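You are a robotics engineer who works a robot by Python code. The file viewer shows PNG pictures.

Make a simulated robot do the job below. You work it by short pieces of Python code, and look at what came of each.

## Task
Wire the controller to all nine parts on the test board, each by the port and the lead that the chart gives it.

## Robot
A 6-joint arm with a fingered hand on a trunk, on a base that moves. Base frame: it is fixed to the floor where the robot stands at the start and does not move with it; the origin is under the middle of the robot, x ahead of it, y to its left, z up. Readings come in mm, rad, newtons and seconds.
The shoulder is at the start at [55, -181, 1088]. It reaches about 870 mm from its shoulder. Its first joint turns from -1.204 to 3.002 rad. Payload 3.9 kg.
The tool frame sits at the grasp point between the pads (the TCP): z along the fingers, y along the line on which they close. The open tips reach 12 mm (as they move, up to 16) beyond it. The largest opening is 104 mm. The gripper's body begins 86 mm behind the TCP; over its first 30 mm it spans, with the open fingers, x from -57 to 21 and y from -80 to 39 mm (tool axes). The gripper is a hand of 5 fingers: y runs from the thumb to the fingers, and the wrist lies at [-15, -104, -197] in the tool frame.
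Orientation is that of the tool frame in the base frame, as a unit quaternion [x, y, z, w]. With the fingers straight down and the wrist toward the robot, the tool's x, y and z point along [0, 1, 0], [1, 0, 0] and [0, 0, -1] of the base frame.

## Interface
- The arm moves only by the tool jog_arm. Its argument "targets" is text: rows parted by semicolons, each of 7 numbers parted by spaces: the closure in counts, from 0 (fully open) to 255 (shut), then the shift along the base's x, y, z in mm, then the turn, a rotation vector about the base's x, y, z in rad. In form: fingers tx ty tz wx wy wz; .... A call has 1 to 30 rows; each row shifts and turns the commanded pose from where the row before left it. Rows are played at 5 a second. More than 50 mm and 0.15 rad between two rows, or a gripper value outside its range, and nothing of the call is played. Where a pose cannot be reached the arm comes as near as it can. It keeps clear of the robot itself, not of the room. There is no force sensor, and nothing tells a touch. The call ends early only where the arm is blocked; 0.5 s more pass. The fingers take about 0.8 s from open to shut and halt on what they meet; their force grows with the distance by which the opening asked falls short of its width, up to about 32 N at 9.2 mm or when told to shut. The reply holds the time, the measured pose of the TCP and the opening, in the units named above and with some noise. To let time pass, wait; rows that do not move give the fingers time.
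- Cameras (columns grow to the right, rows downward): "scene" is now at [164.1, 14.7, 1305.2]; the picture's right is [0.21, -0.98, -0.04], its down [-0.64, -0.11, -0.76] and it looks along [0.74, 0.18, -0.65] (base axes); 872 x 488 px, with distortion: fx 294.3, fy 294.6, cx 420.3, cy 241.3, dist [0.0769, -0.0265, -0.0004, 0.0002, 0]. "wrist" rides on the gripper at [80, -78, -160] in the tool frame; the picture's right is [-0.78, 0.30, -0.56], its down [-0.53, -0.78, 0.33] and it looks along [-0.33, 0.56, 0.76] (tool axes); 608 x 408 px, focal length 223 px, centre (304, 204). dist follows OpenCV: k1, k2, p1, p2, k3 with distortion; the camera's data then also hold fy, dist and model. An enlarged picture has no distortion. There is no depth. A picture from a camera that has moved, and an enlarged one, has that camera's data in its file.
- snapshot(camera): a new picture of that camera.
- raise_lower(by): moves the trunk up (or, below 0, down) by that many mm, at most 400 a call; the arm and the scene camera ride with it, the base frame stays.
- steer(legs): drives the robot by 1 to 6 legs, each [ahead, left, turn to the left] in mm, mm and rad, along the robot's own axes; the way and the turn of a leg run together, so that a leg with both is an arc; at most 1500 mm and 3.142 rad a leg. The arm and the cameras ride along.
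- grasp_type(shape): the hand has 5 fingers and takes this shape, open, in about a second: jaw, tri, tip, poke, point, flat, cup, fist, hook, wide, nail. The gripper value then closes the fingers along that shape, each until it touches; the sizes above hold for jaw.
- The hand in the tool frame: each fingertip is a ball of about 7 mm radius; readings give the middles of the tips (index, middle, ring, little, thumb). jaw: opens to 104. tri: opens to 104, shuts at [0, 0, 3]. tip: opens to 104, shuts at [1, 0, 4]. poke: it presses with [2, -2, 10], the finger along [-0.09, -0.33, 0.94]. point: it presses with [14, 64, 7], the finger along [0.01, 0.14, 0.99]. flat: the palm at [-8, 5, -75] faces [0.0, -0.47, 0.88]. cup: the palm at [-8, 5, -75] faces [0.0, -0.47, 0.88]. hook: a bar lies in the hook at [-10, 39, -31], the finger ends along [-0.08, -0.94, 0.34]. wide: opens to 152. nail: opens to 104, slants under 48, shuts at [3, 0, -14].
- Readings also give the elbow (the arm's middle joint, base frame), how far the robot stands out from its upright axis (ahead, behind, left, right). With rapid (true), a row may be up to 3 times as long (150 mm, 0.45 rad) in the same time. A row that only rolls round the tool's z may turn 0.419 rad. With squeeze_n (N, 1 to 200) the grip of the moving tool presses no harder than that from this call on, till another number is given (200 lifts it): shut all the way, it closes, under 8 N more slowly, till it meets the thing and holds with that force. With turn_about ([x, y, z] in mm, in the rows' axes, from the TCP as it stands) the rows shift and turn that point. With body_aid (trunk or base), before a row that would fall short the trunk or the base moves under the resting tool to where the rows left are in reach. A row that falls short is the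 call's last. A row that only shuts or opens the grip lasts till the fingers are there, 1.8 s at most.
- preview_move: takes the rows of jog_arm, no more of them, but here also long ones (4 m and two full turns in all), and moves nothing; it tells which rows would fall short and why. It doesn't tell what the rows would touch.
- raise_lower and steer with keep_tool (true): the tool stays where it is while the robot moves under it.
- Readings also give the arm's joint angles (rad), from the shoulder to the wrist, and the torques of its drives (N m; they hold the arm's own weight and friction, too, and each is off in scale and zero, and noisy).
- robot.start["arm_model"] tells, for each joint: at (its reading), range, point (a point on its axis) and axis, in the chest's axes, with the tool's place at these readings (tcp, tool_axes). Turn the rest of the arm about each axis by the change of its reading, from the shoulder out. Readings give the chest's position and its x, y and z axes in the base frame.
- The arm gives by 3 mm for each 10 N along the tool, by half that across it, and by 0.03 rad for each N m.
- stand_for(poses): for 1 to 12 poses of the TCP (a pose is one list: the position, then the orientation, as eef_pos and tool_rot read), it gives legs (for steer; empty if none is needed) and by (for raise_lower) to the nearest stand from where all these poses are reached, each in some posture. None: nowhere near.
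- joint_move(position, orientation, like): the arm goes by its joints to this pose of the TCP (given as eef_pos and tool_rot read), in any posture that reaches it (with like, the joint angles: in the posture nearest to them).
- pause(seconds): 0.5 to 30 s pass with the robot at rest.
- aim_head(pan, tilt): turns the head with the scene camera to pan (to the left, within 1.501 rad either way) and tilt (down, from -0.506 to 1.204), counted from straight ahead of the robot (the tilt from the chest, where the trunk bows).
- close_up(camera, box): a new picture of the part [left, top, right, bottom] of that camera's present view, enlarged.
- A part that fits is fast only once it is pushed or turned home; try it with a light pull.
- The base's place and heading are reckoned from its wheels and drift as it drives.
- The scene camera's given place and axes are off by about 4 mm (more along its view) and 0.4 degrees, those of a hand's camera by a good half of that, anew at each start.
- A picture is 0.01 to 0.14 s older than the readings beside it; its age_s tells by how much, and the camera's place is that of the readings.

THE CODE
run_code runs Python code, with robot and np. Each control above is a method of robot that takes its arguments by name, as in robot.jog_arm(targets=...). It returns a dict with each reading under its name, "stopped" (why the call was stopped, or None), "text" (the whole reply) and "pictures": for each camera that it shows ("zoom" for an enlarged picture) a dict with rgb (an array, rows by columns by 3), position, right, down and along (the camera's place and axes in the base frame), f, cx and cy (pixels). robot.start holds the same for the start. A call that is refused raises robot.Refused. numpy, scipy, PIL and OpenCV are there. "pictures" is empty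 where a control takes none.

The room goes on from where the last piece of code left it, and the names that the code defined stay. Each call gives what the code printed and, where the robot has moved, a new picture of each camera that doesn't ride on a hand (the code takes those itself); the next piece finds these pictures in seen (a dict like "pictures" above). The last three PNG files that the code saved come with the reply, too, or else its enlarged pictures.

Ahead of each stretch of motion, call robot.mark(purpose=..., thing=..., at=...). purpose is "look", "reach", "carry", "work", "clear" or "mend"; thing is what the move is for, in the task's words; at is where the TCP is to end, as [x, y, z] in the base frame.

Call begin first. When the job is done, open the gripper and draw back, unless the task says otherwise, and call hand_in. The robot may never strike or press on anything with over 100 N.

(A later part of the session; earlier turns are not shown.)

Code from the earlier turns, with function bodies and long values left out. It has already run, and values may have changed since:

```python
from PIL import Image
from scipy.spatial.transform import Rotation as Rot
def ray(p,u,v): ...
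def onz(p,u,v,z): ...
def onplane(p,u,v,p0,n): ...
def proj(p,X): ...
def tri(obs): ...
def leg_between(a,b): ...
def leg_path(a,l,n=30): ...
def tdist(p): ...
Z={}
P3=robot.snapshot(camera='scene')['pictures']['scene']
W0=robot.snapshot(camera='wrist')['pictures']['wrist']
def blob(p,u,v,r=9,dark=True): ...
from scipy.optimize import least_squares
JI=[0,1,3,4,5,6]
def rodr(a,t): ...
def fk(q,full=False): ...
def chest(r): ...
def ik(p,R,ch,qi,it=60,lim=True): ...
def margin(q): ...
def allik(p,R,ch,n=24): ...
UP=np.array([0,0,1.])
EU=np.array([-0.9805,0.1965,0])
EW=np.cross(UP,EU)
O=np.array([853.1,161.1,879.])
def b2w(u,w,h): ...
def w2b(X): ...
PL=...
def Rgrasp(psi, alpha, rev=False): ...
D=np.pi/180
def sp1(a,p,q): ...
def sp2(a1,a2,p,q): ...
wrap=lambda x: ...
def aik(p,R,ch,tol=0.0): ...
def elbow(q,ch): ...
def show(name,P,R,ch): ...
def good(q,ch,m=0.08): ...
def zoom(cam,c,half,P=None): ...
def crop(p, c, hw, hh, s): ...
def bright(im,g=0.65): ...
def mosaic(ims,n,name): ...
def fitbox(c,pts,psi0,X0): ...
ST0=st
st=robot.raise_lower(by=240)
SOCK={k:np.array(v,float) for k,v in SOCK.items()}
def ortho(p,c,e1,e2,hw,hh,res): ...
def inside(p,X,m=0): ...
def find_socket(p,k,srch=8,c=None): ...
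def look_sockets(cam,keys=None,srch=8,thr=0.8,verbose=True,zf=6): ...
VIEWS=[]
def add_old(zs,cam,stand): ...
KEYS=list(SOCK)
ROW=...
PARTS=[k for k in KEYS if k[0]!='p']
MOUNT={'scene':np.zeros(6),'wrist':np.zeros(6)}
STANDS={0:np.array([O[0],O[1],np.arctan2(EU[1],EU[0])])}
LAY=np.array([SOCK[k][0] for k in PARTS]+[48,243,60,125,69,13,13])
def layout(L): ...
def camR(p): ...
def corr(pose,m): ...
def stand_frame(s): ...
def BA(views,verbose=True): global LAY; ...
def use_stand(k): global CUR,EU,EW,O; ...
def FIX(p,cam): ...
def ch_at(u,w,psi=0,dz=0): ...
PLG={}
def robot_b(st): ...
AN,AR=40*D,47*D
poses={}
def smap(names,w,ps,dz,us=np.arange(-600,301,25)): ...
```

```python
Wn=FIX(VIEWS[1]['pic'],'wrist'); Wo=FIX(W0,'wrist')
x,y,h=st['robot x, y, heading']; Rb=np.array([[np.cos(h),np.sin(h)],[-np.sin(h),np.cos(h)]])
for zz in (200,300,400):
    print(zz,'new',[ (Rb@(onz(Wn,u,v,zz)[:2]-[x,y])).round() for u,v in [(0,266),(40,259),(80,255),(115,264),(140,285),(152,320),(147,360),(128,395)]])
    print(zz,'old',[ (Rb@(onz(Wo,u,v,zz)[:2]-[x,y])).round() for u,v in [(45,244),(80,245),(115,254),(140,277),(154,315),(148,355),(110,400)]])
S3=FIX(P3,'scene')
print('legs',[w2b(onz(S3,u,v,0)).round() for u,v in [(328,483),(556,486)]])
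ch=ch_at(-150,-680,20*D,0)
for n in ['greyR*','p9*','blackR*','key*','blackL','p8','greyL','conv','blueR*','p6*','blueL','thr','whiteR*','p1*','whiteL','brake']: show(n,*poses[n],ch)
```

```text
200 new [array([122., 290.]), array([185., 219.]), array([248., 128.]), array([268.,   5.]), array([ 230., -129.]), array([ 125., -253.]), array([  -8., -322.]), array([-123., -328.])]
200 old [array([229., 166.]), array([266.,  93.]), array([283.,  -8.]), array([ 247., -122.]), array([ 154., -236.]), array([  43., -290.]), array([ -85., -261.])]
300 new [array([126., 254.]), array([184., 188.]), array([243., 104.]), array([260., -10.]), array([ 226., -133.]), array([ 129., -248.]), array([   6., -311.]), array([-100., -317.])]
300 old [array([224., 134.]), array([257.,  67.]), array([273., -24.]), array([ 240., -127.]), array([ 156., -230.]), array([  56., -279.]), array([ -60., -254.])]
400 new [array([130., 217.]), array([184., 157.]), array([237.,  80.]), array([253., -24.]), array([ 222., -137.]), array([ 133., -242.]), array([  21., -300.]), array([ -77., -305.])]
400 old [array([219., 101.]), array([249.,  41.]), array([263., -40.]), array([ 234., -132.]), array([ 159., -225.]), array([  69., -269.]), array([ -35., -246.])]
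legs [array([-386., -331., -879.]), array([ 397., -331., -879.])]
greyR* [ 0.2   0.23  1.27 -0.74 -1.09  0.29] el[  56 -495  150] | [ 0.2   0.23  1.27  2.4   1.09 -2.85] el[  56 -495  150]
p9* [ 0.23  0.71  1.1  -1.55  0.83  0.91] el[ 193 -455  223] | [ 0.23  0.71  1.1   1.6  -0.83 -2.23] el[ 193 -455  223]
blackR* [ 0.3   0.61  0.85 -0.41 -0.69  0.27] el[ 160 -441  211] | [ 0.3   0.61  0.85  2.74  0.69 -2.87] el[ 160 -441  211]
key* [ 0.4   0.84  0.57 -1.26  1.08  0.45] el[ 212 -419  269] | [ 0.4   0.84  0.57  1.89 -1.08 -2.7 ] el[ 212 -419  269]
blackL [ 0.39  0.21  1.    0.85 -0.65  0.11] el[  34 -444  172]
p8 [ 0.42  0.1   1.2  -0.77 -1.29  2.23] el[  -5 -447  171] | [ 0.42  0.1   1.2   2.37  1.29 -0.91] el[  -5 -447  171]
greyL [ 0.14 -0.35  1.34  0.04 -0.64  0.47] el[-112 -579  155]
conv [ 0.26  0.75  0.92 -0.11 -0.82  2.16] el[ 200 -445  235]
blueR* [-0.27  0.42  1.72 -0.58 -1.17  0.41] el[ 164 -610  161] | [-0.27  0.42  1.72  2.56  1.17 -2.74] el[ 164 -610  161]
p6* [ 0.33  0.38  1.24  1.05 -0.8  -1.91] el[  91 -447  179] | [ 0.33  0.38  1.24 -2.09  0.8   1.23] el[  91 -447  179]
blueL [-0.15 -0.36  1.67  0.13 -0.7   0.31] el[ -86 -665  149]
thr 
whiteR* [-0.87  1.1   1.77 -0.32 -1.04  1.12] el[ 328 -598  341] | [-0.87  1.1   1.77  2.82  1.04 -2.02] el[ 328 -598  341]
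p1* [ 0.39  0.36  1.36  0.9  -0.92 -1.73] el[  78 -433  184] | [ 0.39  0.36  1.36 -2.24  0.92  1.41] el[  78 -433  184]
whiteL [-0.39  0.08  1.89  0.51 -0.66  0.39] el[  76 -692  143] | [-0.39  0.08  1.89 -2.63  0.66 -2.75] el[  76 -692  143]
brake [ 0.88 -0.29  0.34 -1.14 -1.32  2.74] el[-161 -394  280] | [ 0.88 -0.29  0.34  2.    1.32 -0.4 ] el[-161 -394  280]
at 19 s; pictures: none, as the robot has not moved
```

```python
def goto(u,w,ps,via=None,**kw):
    global st
    a=st['robot x, y, heading']; legs=[]
    for (uu,ww,pp) in (via or [])+[(u,w,ps)]:
        p=b2w(uu,ww,0); b=[p[0],p[1],np.arctan2(EW[1],EW[0])+pp]
        legs.append([float(x) for x in leg_between(a,b)]); a=b
    st=robot.steer(legs=legs,**kw); print('steer',np.round(legs,2),st['stopped'],'cut' in st['text'],np.round(robot_b(st),3))
    return st
def head_to(X):
    global st
    c,Rc=chest(st); d=Rc.T@(np.array(X)-(c+Rc@np.array([60,0,270.])))
    pan=float(np.clip(np.arctan2(d[1],d[0]),-1.5,1.5)); tilt=float(np.clip(np.arctan2(-d[2],np.hypot(d[0],d[1])),-0.5,1.2))
    st=robot.aim_head(pan=pan,tilt=tilt); return st
def relocate(cams=('scene',),srch=25,verbose=True):
    # new stand: fit board x, y, yaw with the mounts held fixed
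    k=max(STANDS)+1; STANDS[k]=STANDS[CUR].copy(); use_stand(k)
    for it,(s_,keys) in enumerate([(srch,['head','horn','disp','ind','tail','thr','brake','key','conv']),(4,None)]):
        vs=[look_sockets(c,keys=keys,srch=s_,thr=0.88,verbose=False,zf=4 if it==0 else 6) for c in (cams[:1] if it==0 else cams)]
        def res(x):
            o,B=stand_frame(x); out=[]
            for v in vs:
                if not v['obs']: continue
                c,R=corr(v['pose'],MOUNT[v['cam']]); X=(o+np.array([SOCK[q] for q in v['obs']])@B.T-c)@R
                out.append(((X[:,:2]/X[:,2:]-np.array(list(v['obs'].values())))*X[:,2:]).ravel())
            return np.concatenate(out)
        s=least_squares(res,STANDS[k],x_scale=[1,1,0.002],loss='soft_l1'); 
        if verbose: print('reloc',it,[len(v['obs']) for v in vs],'shift',(s.x-STANDS[k]).round(4),'rms mm',np.sqrt((s.fun**2).mean()).round(2))
        STANDS[k]=s.x; use_stand(k)
    for v in vs:
        if len(v['obs'])>=3: v['stand']=k; VIEWS.append(v)
    return vs
robot.mark(purpose='reach',thing='grey lead')
goto(-150,-680,20*D); print(st['text'])
head_to(b2w(0,-130,60))
vs=relocate(('scene','wrist'))
BA(VIEWS); use_stand(CUR); print(robot_b(st))
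Image.fromarray(vs[-1]['pic']['rgb']).save('w0.png')
```

```text
steer [[146.    69.97   0.34]] None False [-149.844 -680.873    0.342]
time_s: 21.3
eef_pos: [913.3, 508.7, 1331.3]
tool_rot: [0.997, 0.082, 0.0, 0.0]
finger_gap: 103.9
shape: tip
fingertips: [[0.1, 58.3, 1.8], [-9.0, -3.8, -47.0], [-25.4, -7.4, -54.7], [-36.3, -8.5, -61.2], [-0.3, -59.8, 1.9]]
joint angles: [0.698, 1.955, 0.0, 2.32, -1.248, 1.354, -2.442]
joint torques: [3.66, 7.53, -0.23, -4.77, 0.27, -0.55, 0.04]
elbow: [637.9, 772.6, 1452.4]
trunk travel left (down, up): [-440.0, 18.0]
robot x, y, heading: [1124.5, 806.8, -1.409]
stands out: [324.0, 319.0, 285.0, 572.0]
chest position: [1117.7, 832.0, 1336.4]
chest axes: [[0.163, -0.9866, -0.0015], [0.9866, 0.163, 0.003], [-0.0027, -0.002, 1.0]]
head pan, tilt: [0.0, 0.497]
reloc 0 [7] shift [-0.506  0.049  0.001] rms mm 0.18
reloc 1 [16, 13] shift [0.818 0.913 0.003] rms mm 0.81
scene [-1.072 -0.859 -1.372  1.098  0.806  3.469] sd [1.396 1.108 1.165 1.591 1.589 1.1  ]
wrist [-0.175  3.638 -2.796  1.818 -6.023 -0.56 ] sd [1.528 1.252 1.224 1.829 1.394 1.436]
lay [-299.423 -149.838   -0.055  149.691  299.431 -326.962 -211.334  211.509  327.222   47.899  245.401   63.276  128.665   72.773   12.003   11.361] sd [0.5 0.3 0.1 0.3 0.5 0.6 0.4 0.4 0.7 0.1 1.8 2.1 1.9 2.  0.4 0.4]
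stands {0: array([854.906, 166.142,   2.963]), 1: array([855.344, 165.626,   2.965])} [1.764 1.468 0.002 1.737 1.538 0.002]
0 scene 0 18 rms 0.3 [-0.01  0.03  0.14 -0.1  -0.28  0.01]
1 wrist 0 15 rms 0.15 [-0.2  -0.09  0.02  0.5  -0.98 -0.86]
2 scene 0 18 rms 0.21 [ 0.06 -0.05 -0.02  0.18  0.19  0.39]
3 scene 0 18 rms 0.35 [-0.01  0.01 -0.1  -0.17  0.22  0.  ]
4 wrist 0 8 rms 0.17 [ 0.02  0.16  0.12 -1.47  0.02  0.19]
5 scene 1 16 rms 0.37 [-0.04  0.   -0.02  0.09 -0.11 -0.37]
6 wrist 1 13 rms 0.27 [ 0.17 -0.04 -0.18  0.65  0.72  0.58]
(np.float64(-151.9134590194198), np.float64(-678.6350328461674), np.float64(0.3388334791833003))
at 23 s; pictures: scene, w0.png
```

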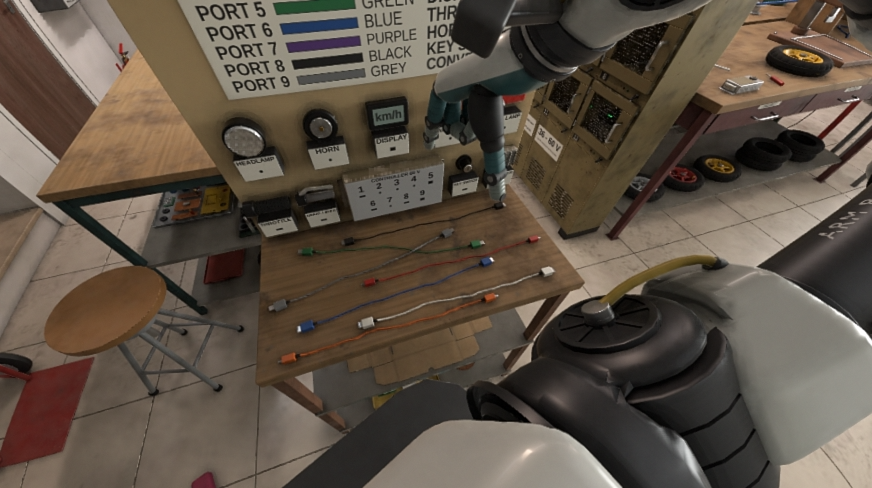

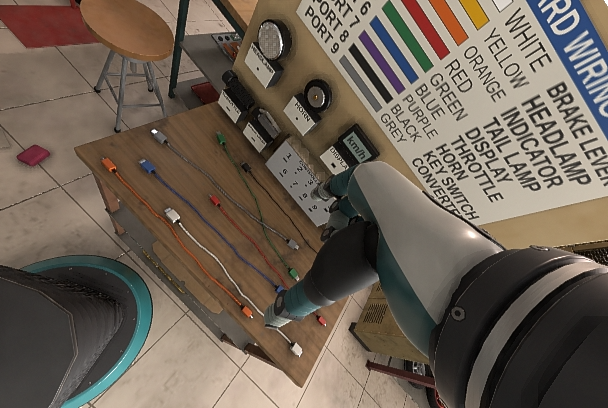

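```python
from scipy.spatial.transform import Slerp
HS={'mid':((-10,25,-21),9),'ring':((-28,22,-26),9),'lit':((-44,20,-42),9),'mcp1':((10,29,-70),12),'mcp4':((-46,27,-80),12),'palm':((-15,-10,-110),40),'neck':((-15,-55,-140),42),'wrist':((-15,-104,-197),50),'cam':((80,-78,-160),33),'thb':((6,-42,-70),18),'pip':((4,30,-30),9)}
BOX={'table':((-395,395),(-356,200),(-900,0)),'board':((-388,388),(45,110),(0,720)),'ctrl':((-134,134),(0,45),(40,178)),'lowL':((-385,-168),(12,45),(40,100)),'lowR':((168,385),(12,45),(40,100)),'lowL2':((-385,-168),(-3,45),(100,165)),'lowR2':((168,385),(-3,45),(100,165)),'up':((-350,350),(12,45),(225,285)),'up2':((-350,350),(-3,45),(285,360))}
def clearance(P,R,q=None,ch=None,gap=30):
    pts=[(n,P+R@np.array(c,float),r) for n,(c,r) in HS.items()]
    pts+=[('itip',P+R@np.array([0,gap/2+7,3.]),7),('ttip',P+R@np.array([0,-gap/2-7,3.]),7)]
    if q is not None:
        J=fk(q,True)[2]; J=ch[0]+J@ch[1].T
        pts+=[('fore',J[2]+(J[4]-J[2])*t,52) for t in(0,.33,.66)]+[('upper',(J[1]+J[2])/2,60)]
    best=[]
    for n,X,r in pts:
        b=w2b(X)
        for bn,B in BOX.items():
            B=np.array(B,float); d=np.maximum(np.maximum(B[:,0]-b,b-B[:,1]),0)
            best.append((np.linalg.norm(d)-r,n,bn))
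    best.sort(); return best
def qnow(): return np.array(st['joint angles'])[JI]
def q7(q): return [float(q[0]),float(q[1]),0.,float(q[2]),float(q[3]),float(q[4]),float(q[5])]
def near_ik(P,R,ch,q,tol=0.0):
    S=aik(P,R,ch,tol)
    return min(S,key=lambda s:np.abs(s-q).sum()) if S else None
ch=chest(st)
tgt=b2w(95,-150,130); Rt=Rgrasp(-80*D,AR,True)
qt=near_ik(tgt,Rt,ch,np.array([0.2,0.2,1.4,-0.7,-1.2,0.3])); print(qt)
for t in np.linspace(0,1,11):
    q=qnow()*(1-t)+qt*t; a,B=fk(q); P=ch[0]+ch[1]@a; R=ch[1]@B; c=clearance(P,R,q,ch,104)[0]
    print(round(t,1),w2b(P).round(),round(c[0]),c[1:], elbow(q,ch).round())
```

```text
[ 0.059  0.277  1.864 -0.531 -1.337 -0.088]
0.0 [   2. -351.  455.] 300 ('itip', 'up2') [ 322. -559.  573.]
0.1 [ -81. -339.  484.] 300 ('itip', 'up2') [ 325. -517.  534.]
0.2 [-134. -327.  541.] 308 ('itip', 'board') [ 320. -482.  489.]
0.3 [-146. -300.  609.] 283 ('itip', 'board') [ 309. -455.  439.]
0.4 [-116. -252.  662.] 238 ('itip', 'board') [ 291. -438.  387.]
0.5 [ -55. -186.  677.] 177 ('itip', 'board') [ 267. -431.  335.]
0.6 [  21. -115.  638.] 111 ('itip', 'board') [ 238. -434.  285.]
0.7 [ 90. -60. 544.] 56 ('itip', 'board') [ 205. -447.  239.]
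0.8 [137. -38. 408.] 30 ('itip', 'board') [ 167. -469.  199.]
0.9 [150. -61. 256.] 13 ('itip', 'up') [ 126. -497.  166.]
1.0 [ 128. -129.  115.] 64 ('itip', 'ctrl') [  83. -531.  143.]
at 23 s; pictures: none, as the robot has not moved
```

```python
def jcheck(qa,qb,ch,gap=104):
    Ps=[];cl=[]
    for t in np.linspace(0,1,15):
        q=qa*(1-t)+qb*t; a,B=fk(q); P=ch[0]+ch[1]@a; R=ch[1]@B; cl.append(clearance(P,R,q,ch,gap)[0]); Ps.append(P)
    Ps=np.array(Ps); a,b=Ps[0],Ps[-1]; t=np.clip((Ps-a)@(b-a)/((b-a)@(b-a)),0,1)
    return min(cl),np.linalg.norm(Ps-a-t[:,None]*(b-a),axis=1).max(),Ps
res=[]
for u in (0,80,160):
  for w in (-200,-260,-320):
    for h in (150,250,350):
      for ps,al in ((-80,47),(-60,35),(-45,47),(-90,20)):
        P=b2w(u,w,h);R=Rgrasp(ps*D,al*D,True)
        for q in aik(P,R,ch):
            if q[4]<0 and q[1]<1.45 and margin(q)>0.08:
                c,dev,Ps=jcheck(qnow(),q,ch); res.append((dev,c[0],u,w,h,ps,al,q.round(2)))
res.sort(key=lambda r:r[0])
for r_ in [r_ for r_ in res if r_[1]>60][:14]: print(round(r_[0]),round(r_[1]),r_[2:])
```

```text
211 95 (160, -320, 150, -80, 47, array([-0.7 ,  0.95,  2.4 , -0.32, -1.53,  0.61]))
217 127 (80, -320, 150, -80, 47, array([-0.37, -0.14,  2.39, -0.84, -1.29, -0.3 ]))
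217 98 (0, -260, 150, -45, 47, array([-0.34,  0.06,  2.36, -0.29, -1.08, -0.68]))
226 75 (80, -260, 150, -60, 35, array([-0.51,  1.06,  2.34,  0.05, -1.19,  0.45]))
234 84 (80, -260, 150, -80, 47, array([-0.18,  0.06,  2.24, -0.71, -1.41, -0.22]))
238 78 (0, -260, 150, -60, 35, array([-0.17,  0.01,  2.33, -0.35, -1.38, -0.46]))
242 118 (0, -320, 150, -90, 20, array([-0.15, -0.27,  2.41, -0.67, -1.58, -0.15]))
263 67 (0, -260, 150, -90, 20, array([ 0.01, -0.03,  2.24, -0.5 , -1.66,  0.01]))
272 128 (80, -260, 250, -80, 47, array([ 0.11,  0.09,  2.39, -0.68, -1.75, -0.51]))
280 86 (0, -200, 250, -80, 47, array([ 0.3 , -0.31,  2.11, -1.01, -1.52, -0.59]))
295 67 (80, -200, 250, -80, 47, array([ 0.22,  0.21,  2.19, -0.56, -1.72, -0.39]))
300 65 (80, -260, 250, -90, 20, array([ 0.06,  1.02,  2.36,  0.46, -1.84,  0.68]))
348 67 (160, -200, 350, -80, 47, array([ 0.27,  1.16,  2.22,  0.35, -1.84,  0.13]))
at 23 s; pictures: none, as the robot has not moved
```

```python
def quat(R): return [float(x) for x in Rot.from_matrix(R).as_quat()]
def fl(X): return [round(float(x),2) for x in X]
P=b2w(85,-285,150);R=Rgrasp(-76*D,AR,True)
qt=near_ik(P,R,ch,np.array([-0.2,0.1,2.3,-0.7,-1.4,-0.2])); print(qt,jcheck(qnow(),qt,ch)[:2])
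robot.mark(purpose='reach',thing='right plug of the grey lead',at=fl(P))
try:
    st=robot.joint_move(position=fl(P),orientation=quat(R),like=q7(qt)); print(st['text'])
except robot.Refused as e: print('refused',e)
```

```text
[-0.307  0.1    2.333 -0.661 -1.363 -0.22 ] ((np.float64(104.85909452128357), 'itip', 'up2'), np.float64(223.91818688076202))
refused it found no way there; nothing moved
at 23 s; pictures: scene
```

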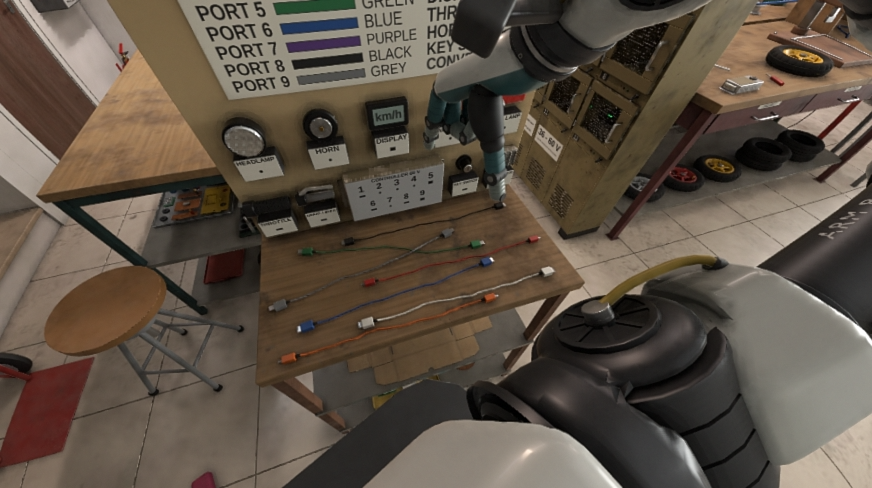

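```python
def make_path(P0,R0,wps,vmax=45,wmax=0.13,blend=0.35,ramp=True):
    # wps: list of (P,R); corners are rounded; returns poses row by row
    Ps=[np.array(P0,float)]+[np.array(w[0],float) for w in wps]; Rs=[R0]+[w[1] for w in wps]
    L=[max(np.linalg.norm(Ps[i+1]-Ps[i])/vmax,np.linalg.norm(Rot.from_matrix(Rs[i+1]@Rs[i].T).as_rotvec())/wmax,1e-3) for i in range(len(wps))]
    S=np.r_[0,np.cumsum(L)]; sl=Slerp(S,Rot.from_matrix(np.array(Rs))); Pa=np.array(Ps)
    hw=[0]+[blend*min(L[i],L[i+1],6) for i in range(len(L)-1)]+[0]
    def at(s):
        s=min(max(s,0),S[-1])
        for i in range(1,len(S)-1):
            if abs(s-S[i])<hw[i]:
                t=(s-S[i]+hw[i])/(2*hw[i]); sa=S[i]-hw[i]*(1-t); sb=S[i]+hw[i]*t
                pa=np.array([np.interp(sa,S,Pa[:,k]) for k in range(3)]);pb=np.array([np.interp(sb,S,Pa[:,k]) for k in range(3)])
                ra,rb=sl([sa,sb]); return pa*(1-t)+pb*t,(Rot.from_rotvec(t*(rb*ra.inv()).as_rotvec())*ra).as_matrix()
        return np.array([np.interp(s,S,Pa[:,k]) for k in range(3)]),sl([s])[0].as_matrix()
    if ramp:
        n=1
        while True:
            v=np.minimum(np.minimum(np.arange(1,n+1)/2.5,np.arange(n,0,-1)/3.0),1)
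            if v.sum()>=S[-1]: break
            n+=1
    else: v=np.ones(max(1,int(np.ceil(S[-1]))))
    return [at(s) for s in np.cumsum(v)/v.sum()*S[-1]]
def sim_path(path,q,ch,gap=30,clr=True):
    Q=[q];worst=(1e9,'','');ok=True
    for P,R in path:
        qn=near_ik(P,R,ch,Q[-1],0.03)
        if qn is None or np.abs(qn-Q[-1]).max()>0.9: ok=False;break
        Q.append(qn)
        if clr:
            c=[c for c in clearance(P,R,qn,ch,gap) if not(c[2]=='table' and c[1] in('itip','ttip'))][0]; worst=min(worst,c)
    Q=np.array(Q)
    return dict(ok=ok,n=len(path),done=len(Q)-1,Q=Q,margin=min(margin(x) for x in Q),dq=np.abs(np.diff(Q,axis=0)).max() if len(Q)>1 else 9,clear=worst)
Ph=b2w(115,-95,70);Rh=Rgrasp(-76*D,AR,True)
rng=np.random.default_rng(1);cand=[]
qa=qnow(); qh=near_ik(Ph,Rh,ch,np.array([0.2,0.2,1.4,-0.7,-1.2,0.3]))
for i in range(1500):
    q=np.array([rng.uniform(-0.8,0.6),rng.uniform(0.2,1.3),rng.uniform(1.6,2.4),rng.uniform(-1.3,0.8),rng.uniform(-1.2,-0.4),rng.uniform(-2,0.8)])
    a,B=fk(q);P=ch[0]+ch[1]@a;R=ch[1]@B;b=w2b(P)
    if not(100<b[2]<450 and -380<b[1]<-120 and -100<b[0]<260): continue
    c,dev,Ps=jcheck(qa,q,ch)
    if dev>160 or c[0]<70: continue
    pa=make_path(P,R,[(Ph,Rh)]); s=sim_path(pa,q,ch,60)
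    if s['ok'] and s['margin']>0.05 and s['dq']<0.35 and np.abs(s['Q'][-1]-qh).max()<0.1: cand.append((s['n']+np.linalg.norm(np.diff(Ps,axis=0),axis=1).sum()/45,dev,c[0],b.round(),q,s['n'],P,R))
cand.sort(key=lambda c:c[0])
for c in cand[:8]: print(round(c[0],1),round(c[1]),round(c[2]),c[3],c[4].round(2),c[5])
```

```text
at 23 s; pictures: none, as the robot has not moved
```

```python
from collections import Counter
why=Counter();cand=[]
for i in range(6000):
    q=np.array([rng.uniform(-1.0,0.9),rng.uniform(0.0,1.35),rng.uniform(1.5,2.45),rng.uniform(-1.8,1.8),rng.uniform(-1.5,-0.3),rng.uniform(-2.8,1.0)])
    a,B=fk(q);P=ch[0]+ch[1]@a;R=ch[1]@B;b=w2b(P)
    if not(100<b[2]<520 and -450<b[1]<-100 and -200<b[0]<300): why['box']+=1;continue
    Ps=np.array([ch[0]+ch[1]@fk(qa*(1-t)+q*t)[0] for t in np.linspace(0,1,9)]); t=np.clip((Ps-Ps[0])@(P-Ps[0])/((P-Ps[0])@(P-Ps[0])),0,1)
    if np.linalg.norm(Ps-Ps[0]-t[:,None]*(P-Ps[0]),axis=1).max()>180: why['dev']+=1;continue
    c,dev,Ps=jcheck(qa,q,ch)
    if c[0]<60: why['clr']+=1;continue
    pa=make_path(P,R,[(Ph,Rh)]); s=sim_path(pa,q,ch,60,False)
    if not s['ok']: why['ik']+=1;continue
    if s['dq']>0.4 or np.abs(s['Q'][-1]-qh).max()>0.1: why['dq']+=1;continue
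    cand.append((s['n']+np.linalg.norm(np.diff(Ps,axis=0),axis=1).sum()/45,dev,c[0],b.round(),q,s['n'],P,R,s['margin']))
cand.sort(key=lambda c:c[0]); print(why,qh)
for c in cand[:10]: print(round(c[0],1),round(c[1]),round(c[2]),c[3],c[4].round(2),c[5],round(c[8],2))
```

```text
Counter({'box': 4664, 'dev': 1256, 'ik': 48, 'dq': 3, 'clr': 1}) [ 0.097  0.347  1.572 -0.473 -1.063 -0.008]
23.9 176 89 [  -5. -107.  376.] [-0.29  1.18  2.14 -0.99 -0.4   0.49] 13 0.37
24.0 169 190 [ -32. -210.  395.] [-0.57  1.26  2.36 -1.38 -0.76  0.38] 15 0.15
25.0 162 102 [   7. -124.  319.] [-0.48  1.3   2.02 -1.55 -0.54  0.86] 15 0.47
27.7 173 146 [ -27. -180.  363.] [-0.54  1.18  2.3  -1.09 -0.55 -0.57] 18 0.21
27.9 163 107 [  -2. -152.  289.] [-0.44  0.94  2.01 -1.69 -0.36 -0.06] 18 0.5
28.3 111 239 [ -95. -264.  477.] [-0.39  1.22  2.43 -1.44 -0.52 -0.58] 21 0.08
28.7 176 117 [  37. -177.  247.] [-0.68  1.14  2.   -1.66 -0.6   0.06] 18 0.47
29.5 179 82 [  69. -105.  226.] [-0.57  1.21  1.94 -0.99 -0.34 -0.3 ] 17 0.57
29.7 162 194 [ -30. -226.  486.] [-0.44  1.29  2.32 -1.38 -0.86 -0.94] 21 0.19
30.2 137 227 [ -63. -246.  513.] [-0.18  0.84  2.32 -1.55 -0.44 -1.1 ] 22 0.19
at 23 s; pictures: none, as the robot has not moved
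```

```python
for c in [cand[1],cand[0],cand[2]]:
    P,R,qt=c[6],c[7],c[4]
    robot.mark(purpose='reach',thing='right plug of the grey lead',at=fl(P))
    try:
        st=robot.joint_move(position=fl(P),orientation=quat(R),like=q7(qt)); print(c[3],qt); print(st['text']); break
    except robot.Refused as e: print('refused',e)
v=look_sockets('wrist',srch=4,thr=0.9,verbose=False); print(len(v['obs']))
if len(v['obs'])>=3: v['stand']=CUR; VIEWS.append(v)
Image.fromarray(v['pic']['rgb']).save('w0.png')
```

```text
refused it found no way there; nothing moved
[  -5. -107.  376.] [-0.287  1.18   2.139 -0.992 -0.401  0.49 ]
time_s: 27.6
eef_pos: [877.8, 271.5, 1253.6]
tool_rot: [-0.555, -0.362, 0.586, -0.466]
finger_gap: 103.9
shape: tip
fingertips: [[0.1, 58.3, 1.8], [-9.0, -3.8, -47.0], [-25.4, -7.4, -54.7], [-36.3, -8.5, -61.2], [-0.3, -59.8, 1.9]]
joint angles: [-0.374, 1.36, 0.0, 2.14, -1.093, -0.534, 0.721]
joint torques: [7.41, 10.88, -0.26, 3.19, 0.35, -0.79, 0.03]
elbow: [630.6, 706.9, 1263.2]
trunk travel left (down, up): [-440.0, 18.0]
robot x, y, heading: [1124.4, 806.9, -1.409]
stands out: [523.0, 319.0, 285.0, 584.0]
chest position: [1116.6, 833.0, 1337.8]
chest axes: [[0.1628, -0.9867, -0.001], [0.9866, 0.1628, 0.0037], [-0.0035, -0.0016, 1.0]]
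head pan, tilt: [-0.642, 0.887]
4
at 28 s; pictures: scene, w0.png
```

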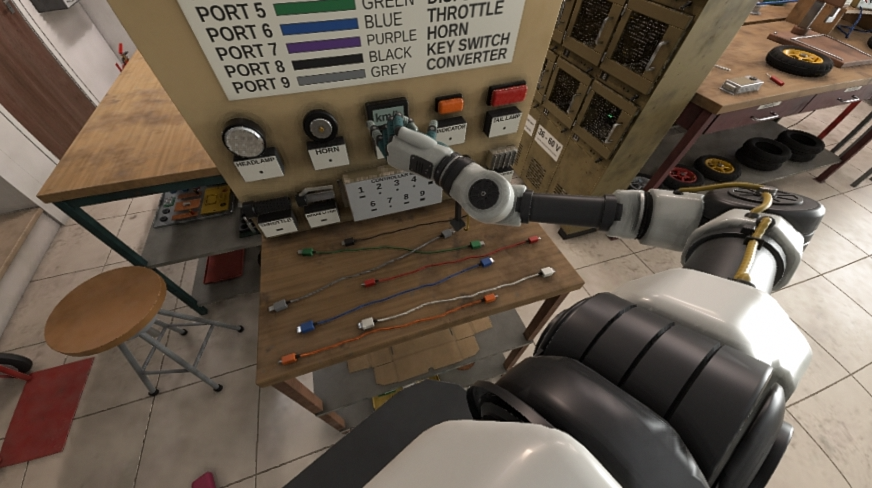

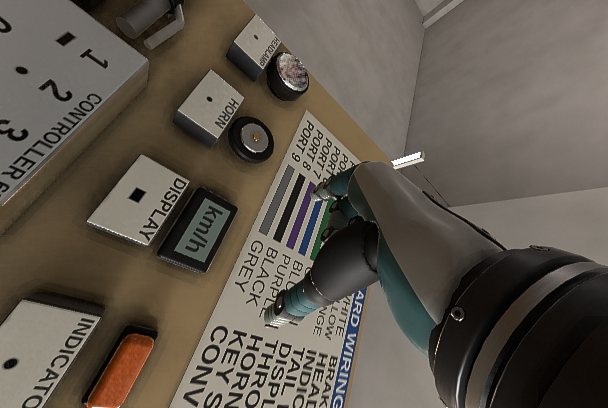

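```python
LOG=[]
def meas(s=None):
    s=s or st; return np.array(s['eef_pos'],float),Rot.from_quat(s['tool_rot']).as_matrix()
CMD=[P.copy(),R.copy(),0.]
def cnt(gap): return float(np.clip(255*(1-gap/104.),0,255))
def rows_for(path,grips):
    P,R=CMD[0],CMD[1];rows=[]
    for (Pn,Rn),g in zip(path,grips):
        d=np.round(Pn-P,2);w=np.round(Rot.from_matrix(Rn@R.T).as_rotvec(),5)
        rows.append('%.1f %.2f %.2f %.2f %.5f %.5f %.5f'%(g,*d,*w)); P=P+d;R=Rot.from_rotvec(w).as_matrix()@R
    return rows,P,R
def run_path(path,grip=None,gspan=(0,1),check=True,minclear=3,quiet=False,**kw):
    global st
    n=len(path);g0=CMD[2];g1=g0 if grip is None else grip
    if np.ndim(g1): grips=list(g1)
    else: grips=[g0+(g1-g0)*np.clip(((i+1)/n-gspan[0])/(gspan[1]-gspan[0]),0,1) for i in range(n)]
    if check:
        s=sim_path(path,qnow(),chest(st),30)
        if not quiet: print('sim',s['ok'],s['n'],'margin',round(s['margin'],2),'dq',round(s['dq'],2),'clear',round(s['clear'][0]),s['clear'][1:],'q',s['Q'][-1].round(2))
        if not s['ok'] or s['clear'][0]<minclear: raise RuntimeError('path check failed %s %s'%(s['done'],s['clear']))
        if n<=30:
            pv=robot.preview_move(targets='; '.join(rows_for(path,grips)[0]))['text']
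            if 'short' in pv and 'none' not in pv.lower() and 'no row' not in pv.lower(): raise RuntimeError('preview: '+pv)
    for i in range(0,n,30):
        rows,P,R=rows_for(path[i:i+30],grips[i:i+30])
        st=robot.jog_arm(targets='; '.join(rows),**kw); CMD[:]=[P,R,grips[min(i+29,n-1)]]; LOG.append(st)
        Pm,Rm=meas(); e=Pm-P; eb=np.array([e@EU,e@EW,e[2]])
        extra=[l for l in st['text'].split('\n') if l.split(':')[0] not in('time_s','eef_pos','tool_rot','finger_gap','shape','fingertips','joint angles','joint torques','elbow','trunk travel left (down, up)','robot x, y, heading','stands out','chest position','chest axes','head pan, tilt')]
        if not quiet or st['stopped'] or extra: print('t',st['time_s'],'at',w2b(Pm).round(1),'err',eb.round(1),(1000*Rot.from_matrix(Rm@R.T).as_rotvec()).round(),'gap',st['finger_gap'],st['stopped'],extra,'q',qnow().round(2))
        if st['stopped'] or np.linalg.norm(e)>12: raise RuntimeError('stopped or far off')
    return st
def move(wps,grip=None,vmax=45,wmax=0.13,ramp=True,**kw): return run_path(make_path(CMD[0],CMD[1],wps,vmax,wmax,ramp=ramp),grip,**kw)
def calib_view(keys=None,srch=4):
    v=look_sockets('wrist',keys=keys,srch=srch,thr=0.9,verbose=False); print('sockets seen',list(v['obs']))
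    if len(v['obs'])>=2: v['stand']=CUR; VIEWS.append(v)
    return v
Pm_=b2w(70,-125,220); Rm_=Slerp([0,1],Rot.from_matrix([CMD[1],Rh]))([0.62])[0].as_matrix()
pa=make_path(CMD[0],CMD[1],[(Pm_,Rm_)]); s=sim_path(pa+make_path(Pm_,Rm_,[(Ph,Rh)]),qnow(),chest(st),60); print(s['Q'].round(2),s['clear'])
print(robot.preview_move(targets='; '.join(rows_for(pa,[100]*len(pa))[0]))['text'])
```

```text
[[-0.37  1.36  2.14 -1.09 -0.53  0.72]
 [-0.29  1.23  2.13 -0.94 -0.45  0.51]
 [-0.25  1.07  2.14 -0.72 -0.45  0.21]
 [-0.22  0.92  2.16 -0.54 -0.51 -0.03]
 [-0.2   0.79  2.16 -0.46 -0.59 -0.17]
 [-0.17  0.68  2.15 -0.43 -0.68 -0.25]
 [-0.15  0.59  2.14 -0.42 -0.76 -0.28]
 [-0.13  0.52  2.11 -0.43 -0.85 -0.29]
 [-0.11  0.49  2.09 -0.44 -0.9  -0.27]
 [-0.1   0.47  2.08 -0.44 -0.93 -0.27]
 [-0.09  0.45  2.04 -0.46 -0.95 -0.25]
 [-0.06  0.41  1.96 -0.48 -0.98 -0.21]
 [-0.01  0.37  1.84 -0.49 -1.01 -0.14]
 [ 0.04  0.36  1.72 -0.49 -1.04 -0.08]
 [ 0.08  0.35  1.62 -0.48 -1.06 -0.03]
 [ 0.1   0.35  1.57 -0.48 -1.06 -0.01]] (np.float64(51.5682667062395), 'itip', 'ctrl')
every row is in reach
fingertips at the last pose, as now bent (base frame): [[835.0, 250.0, 1107.0], [839.0, 327.0, 1126.0], [836.0, 332.0, 1143.0], [836.0, 335.0, 1155.0], [779.0, 352.0, 1088.0]]
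at 28 s; pictures: scene
```

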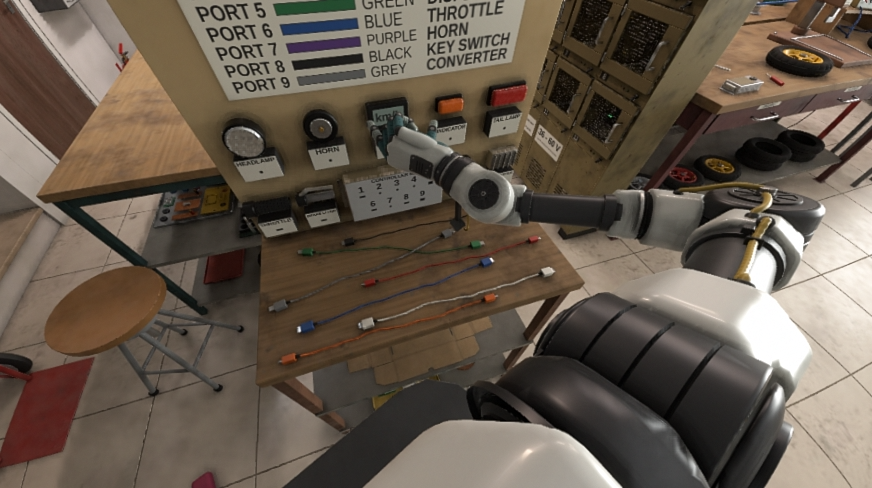

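```python
def zoom_at(cam,X,half_mm=45,full=None):
    full=full or FIX(robot.snapshot(camera=cam)['pictures'][cam],cam)
    d=(np.array(X)-full['position'])@full['along']; H,W=full['rgb'].shape[:2]
    uv=proj(full,X); sec=np.linalg.norm(np.array(X)-full['position'])/d
    return FIX(zoom(cam,uv,max(half_mm*full['f']/d*W/H*sec**0.5,8)),cam)
Xg=b2w(120,-94,7)
GS0=zoom_at('scene',Xg,40)
import re
def _pv_ok(t): return t.startswith('every row is in reach')
_src=None
def run_path(path,grip=None,gspan=(0,1),check=True,minclear=3,quiet=False,**kw):
    global st
    n=len(path);g0=CMD[2];g1=g0 if grip is None else grip
    if np.ndim(g1): grips=list(g1)
    else: grips=[g0+(g1-g0)*np.clip(((i+1)/n-gspan[0])/(gspan[1]-gspan[0]),0,1) for i in range(n)]
    if check:
        s=sim_path(path,qnow(),chest(st),30)
        if not quiet: print('sim',s['ok'],s['n'],'margin',round(s['margin'],2),'dq',round(s['dq'],2),'clear',round(s['clear'][0]),s['clear'][1:],'q',s['Q'][-1].round(2))
        if not s['ok'] or s['clear'][0]<minclear: raise RuntimeError('path check failed %s %s'%(s['done'],s['clear']))
        pv=robot.preview_move(targets='; '.join(rows_for(path[:30],grips[:30])[0]))['text']
        if not _pv_ok(pv): raise RuntimeError('preview: '+pv)
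    for i in range(0,n,30):
        rows,P,R=rows_for(path[i:i+30],grips[i:i+30])
        st=robot.jog_arm(targets='; '.join(rows),**kw); CMD[:]=[P,R,grips[min(i+29,n-1)]]; LOG.append(st)
        Pm,Rm=meas(); e=Pm-P; eb=np.array([e@EU,e@EW,e[2]])
        extra=[l for l in st['text'].split('\n') if l.split(':')[0] not in('time_s','eef_pos','tool_rot','finger_gap','shape','fingertips','joint angles','joint torques','elbow','trunk travel left (down, up)','robot x, y, heading','stands out','chest position','chest axes','head pan, tilt')]
        if not quiet or st['stopped'] or extra: print('t',st['time_s'],'at',w2b(Pm).round(1),'err',eb.round(1),(1000*Rot.from_matrix(Rm@R.T).as_rotvec()).round(),'gap',st['finger_gap'],st['stopped'],extra,'q',qnow().round(2))
        if st['stopped'] or np.linalg.norm(e)>12: raise RuntimeError('stopped or far off')
    return st
robot.mark(purpose='reach',thing='right plug of the grey lead',at=fl(Ph))
move([(Pm_,Rm_)],grip=100)
v1=calib_view(srch=6)
Ph=b2w(113,-96,50)
move([(Ph,Rh)],grip=cnt(34))
v2=calib_view(srch=6)
print(st['fingertips'])
BA(VIEWS); use_stand(CUR)
mosaic([v1['pic']['rgb'],v2['pic']['rgb']],2,'w0.png')
```

```text
sim True 9 margin 0.36 dq 0.3 clear 92 ('itip', 'up2') q [-0.1   0.47  2.08 -0.44 -0.93 -0.27]
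t 29.8 at [  71.4 -122.9  218.4] err [ 1.4  2.1 -1.6] [-1.  1.  1.] gap 58.3 None ["joints allow a turn about the tool's z of: [0.349, -1.396]"] q [-1.    2.2   2.25 -0.21 -1.52  1.44]
sockets seen ['horn', 'p1', 'p6', 'p2', 'p7', 'disp', 'p3', 'p8', 'p4', 'p9', 'p5', 'ind', 'key', 'tail', 'conv']
sim False 6 margin -0.03 dq 0.25 clear 82 ('itip', 'ctrl') q [-1.17  2.59  1.84  0.27 -1.12  1.81]
Traceback (most recent call last):
  File "code32", line 35, in <module>
    move([(Ph,Rh)],grip=cnt(34))
    ~~~~^^^^^^^^^^^^^^^^^^^^^^^^
  File "code31", line 33, in move
    def move(wps,grip=None,vmax=45,wmax=0.13,ramp=True,**kw): return run_path(make_path(CMD[0],CMD[1],wps,vmax,wmax,ramp=ramp),grip,**kw)
                                                                     ~~~~~~~~^^^^^^^^^^^^^^^^^^^^^^^^^^^^^^^^^^^^^^^^^^^^^^^^^^^^^^^^^^^^
  File "code32", line 20, in run_path
    if not s['ok'] or s['clear'][0]<minclear: raise RuntimeError('path check failed %s %s'%(s['done'],s['clear']))
                                              ^^^^^^^^^^^^^^^^^^^^^^^^^^^^^^^^^^^^^^^^^^^^^^^^^^^^^^^^^^^^^^^^^^^^
RuntimeError: path check failed 3 (np.float64(81.84180687448345), 'itip', 'ctrl')
at 30 s; pictures: scene, 102_zoom.png, 103_zoom.png, 104_zoom.png
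```

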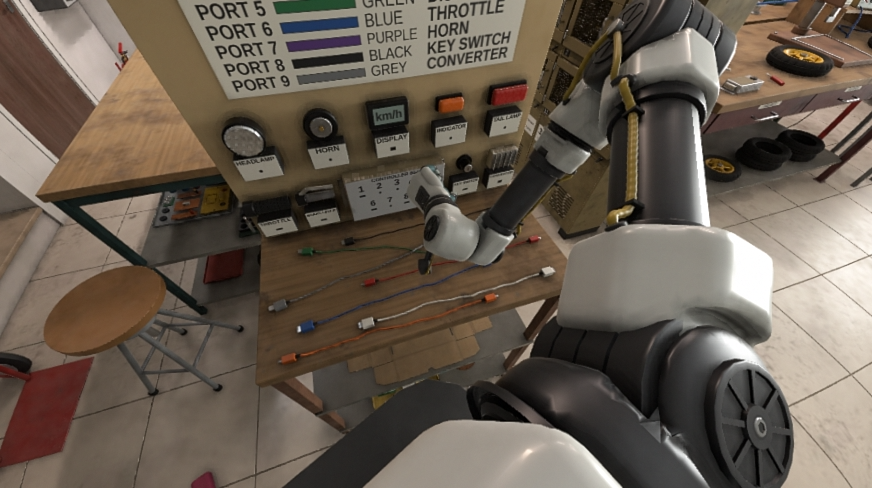

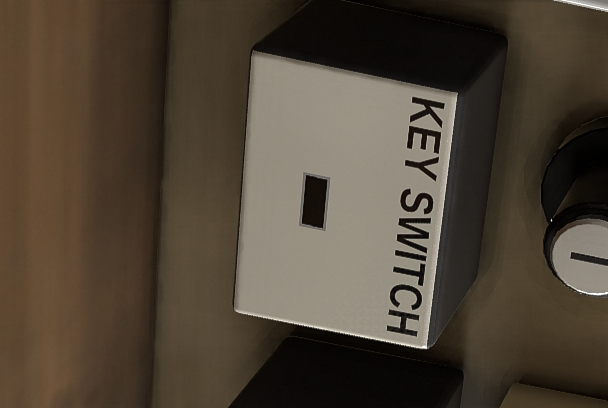

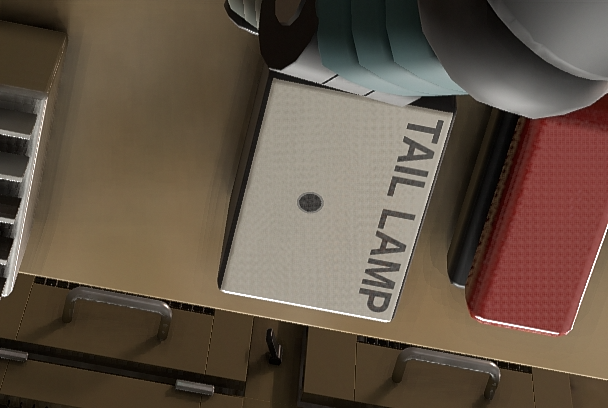

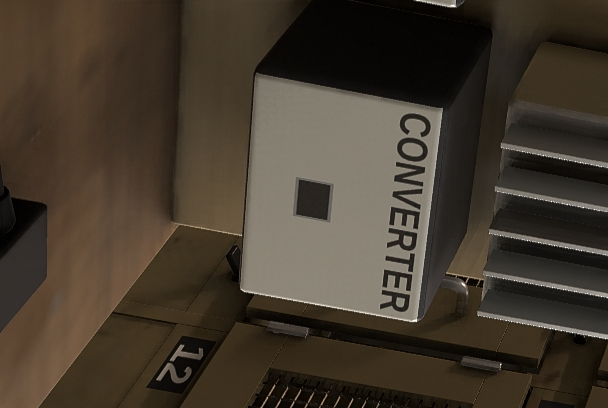

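```python
def fk_err(s):
    c=chest(s);a,B=fk(np.array(s['joint angles'])[JI]);P,R=meas(s)
    return c[1].T@(P-c[0])-a,1000*Rot.from_matrix(c[1].T@R@B.T).as_rotvec()
for s in [robot.start,ST0,st]: print(fk_err(s))
ch=chest(st)
for tg in [(113,-96,50),(110,-110,80),(100,-125,110)]:
    P=b2w(*tg); qt=near_ik(P,Rh,ch,qh); c,dev,Ps=jcheck(qnow(),qt,ch,58); print(tg,qt.round(2),c,dev); print(np.array([w2b(p) for p in Ps[::2]]).round().T)
```

```text
(array([-0.193, -4.78 , -3.799]), array([ 0.569,  0.357, -1.167]))
(array([ 1.791, -3.803, -1.558]), array([ 4.262, -0.7  ,  0.85 ]))
(array([ 0.163, -3.457, -2.623]), array([ 6.39 , -1.405,  0.739]))
(113, -96, 50) [ 0.08  0.33  1.54 -0.51 -1.02  0.03] (np.float64(25.089526782547523), 'itip', 'table') 219.00390729847894
[[  68.  148.  224.  283.  313.  304.  249.  151.]
 [-124.  -96.  -91.  -99. -110. -114. -105.  -82.]
 [ 221.  257.  269.  252.  208.  146.   82.   34.]]
(110, -110, 80) [ 0.06  0.34  1.66 -0.47 -1.12 -0.02] (np.float64(50.444051132978196), 'itip', 'ctrl') 202.06104045077322
[[  68.  145.  216.  270.  296.  287.  238.  149.]
 [-124. -101.  -98. -108. -118. -122. -113.  -92.]
 [ 221.  256.  268.  253.  214.  160.  104.   63.]]
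(100, -125, 110) [ 0.06  0.33  1.78 -0.46 -1.22 -0.08] (np.float64(61.48794581706407), 'itip', 'ctrl') 190.4168261008837
[[  68.  142.  209.  259.  281.  269.  221.  137.]
 [-124. -105. -106. -117. -128. -132. -124. -104.]
 [ 221.  257.  269.  256.  221.  173.  126.   93.]]
at 30 s; pictures: none, as the robot has not moved
```

```python
OFF=np.array([0.6,-4.0,-2.6])
def chest(r):
    R=Rot.from_matrix(np.array(r['chest axes']).T).as_matrix(); return np.array(r['chest position'],float)+R@OFF,R
def ch_at(u,w,psi=0,dz=0):
    a=np.cos(psi)*EW-np.sin(psi)*EU; l=np.cross(UP,a); Rb=np.stack([a,l,UP],1)
    return b2w(u,w,-879)+Rb@(np.array([-27,-3.,1337+dz])+OFF),Rb
ch=chest(st); print(near_ik(*meas(),ch,qnow()),qnow())
P=b2w(100,-122,105); qt=near_ik(P,Rh,ch,qh)
robot.mark(purpose='mend',thing='arm posture on the way to the grey lead',at=fl(P))
st=robot.joint_move(position=fl(P),orientation=quat(Rh),like=q7(qt)); CMD[0]=P.copy();CMD[1]=Rh.copy(); LOG.append(st)
print(qnow(),qt,w2b(meas()[0]))
v3=calib_view(srch=6)
robot.mark(purpose='reach',thing='right plug of the grey lead',at=fl(Ph))
move([(Ph,Rh)],grip=cnt(34))
v2=calib_view(srch=6)
print(st['fingertips'])
BA(VIEWS); use_stand(CUR)
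mosaic([v1['pic']['rgb'],v3['pic']['rgb'],v2['pic']['rgb']],2,'w0.png')
```

```text
[-0.972  2.41   2.09  -0.04  -1.346  1.574] [-1.002  2.196  2.253 -0.211 -1.517  1.442]
[ 0.072  0.192  1.848 -0.571 -1.271 -0.161] [ 0.062  0.314  1.771 -0.477 -1.213 -0.082] [ 100.529 -120.452  104.9  ]
sockets seen ['p7', 'disp', 'p3', 'p8', 'p4', 'p9', 'key', 'conv']
sim True 3 margin 0.59 dq 0.15 clear 59 ('pip', 'table') q [ 0.09  0.32  1.54 -0.52 -1.02  0.02]
t 36.7 at [112.7 -94.7  51.3] err [-0.3  1.3  1.3] [2. 3. 2.] gap 33.3 None ["joints allow a turn about the tool's z of: [2.443, -2.793]"] q [ 0.09  0.22  1.62 -0.59 -1.1  -0.04]
sockets seen ['p7', 'p3', 'p8', 'p4', 'p9', 'ind']
[[1.4, 16.0, 2.4], [-8.8, -4.3, -48.8], [-25.1, -6.5, -56.9], [-36.1, -8.4, -63.4], [1.7, -18.1, 1.7]]
scene [-0.483 -2.405 -2.085  1.677 -0.283  3.372] sd [0.93  0.679 0.584 0.953 0.959 0.648]
wrist [ 1.052  3.248 -3.658  3.004 -5.278 -0.869] sd [0.538 0.71  0.335 0.736 0.65  0.494]
lay [-299.679 -149.829   -0.027  149.773  299.621 -327.573 -211.703  211.777  327.693   47.942  247.205   64.443  130.337   74.405   11.857   11.891] sd [0.3 0.2 0.1 0.2 0.3 0.3 0.2 0.2 0.4 0.  0.6 0.7 0.7 0.7 0.2 0.2]
stands {0: array([854.818, 165.129,   2.964]), 1: array([855.198, 163.889,   2.964])} [0.684 0.827 0.001 0.416 0.645 0.001]
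0 scene 0 18 rms 0.29 [ 0.03  0.02  0.08 -0.14 -0.07 -0.06]
1 wrist 0 15 rms 0.15 [-0.23 -0.08  0.    0.38 -1.44 -0.79]
2 scene 0 18 rms 0.21 [ 0.07 -0.01 -0.08 -0.02  0.31  0.14]
3 scene 0 18 rms 0.39 [ 0.01  0.01  0.05 -0.06  0.2   0.05]
4 wrist 0 8 rms 0.19 [-0.04  0.17  0.14 -1.71 -0.41  0.14]
5 scene 1 16 rms 0.46 [-0.11 -0.03 -0.07  0.24 -0.45 -0.1 ]
6 wrist 1 13 rms 0.2 [ 0.18 -0.14 -0.08  1.04  0.79  1.31]
7 wrist 1 4 rms 0.33 [ 0.26  0.08  0.04 -0.43  0.84  0.51]
8 wrist 1 15 rms 0.15 [-1.06  0.09 -0.31 -0.09 -1.15 -1.05]
9 wrist 1 8 rms 0.25 [ 0.68  0.08  0.31 -0.06  1.91 -0.12]
10 wrist 1 6 rms 0.22 [-0.09 -0.18 -0.13  0.56 -0.4   0.04]
at 37 s; pictures: scene, w0.png
```

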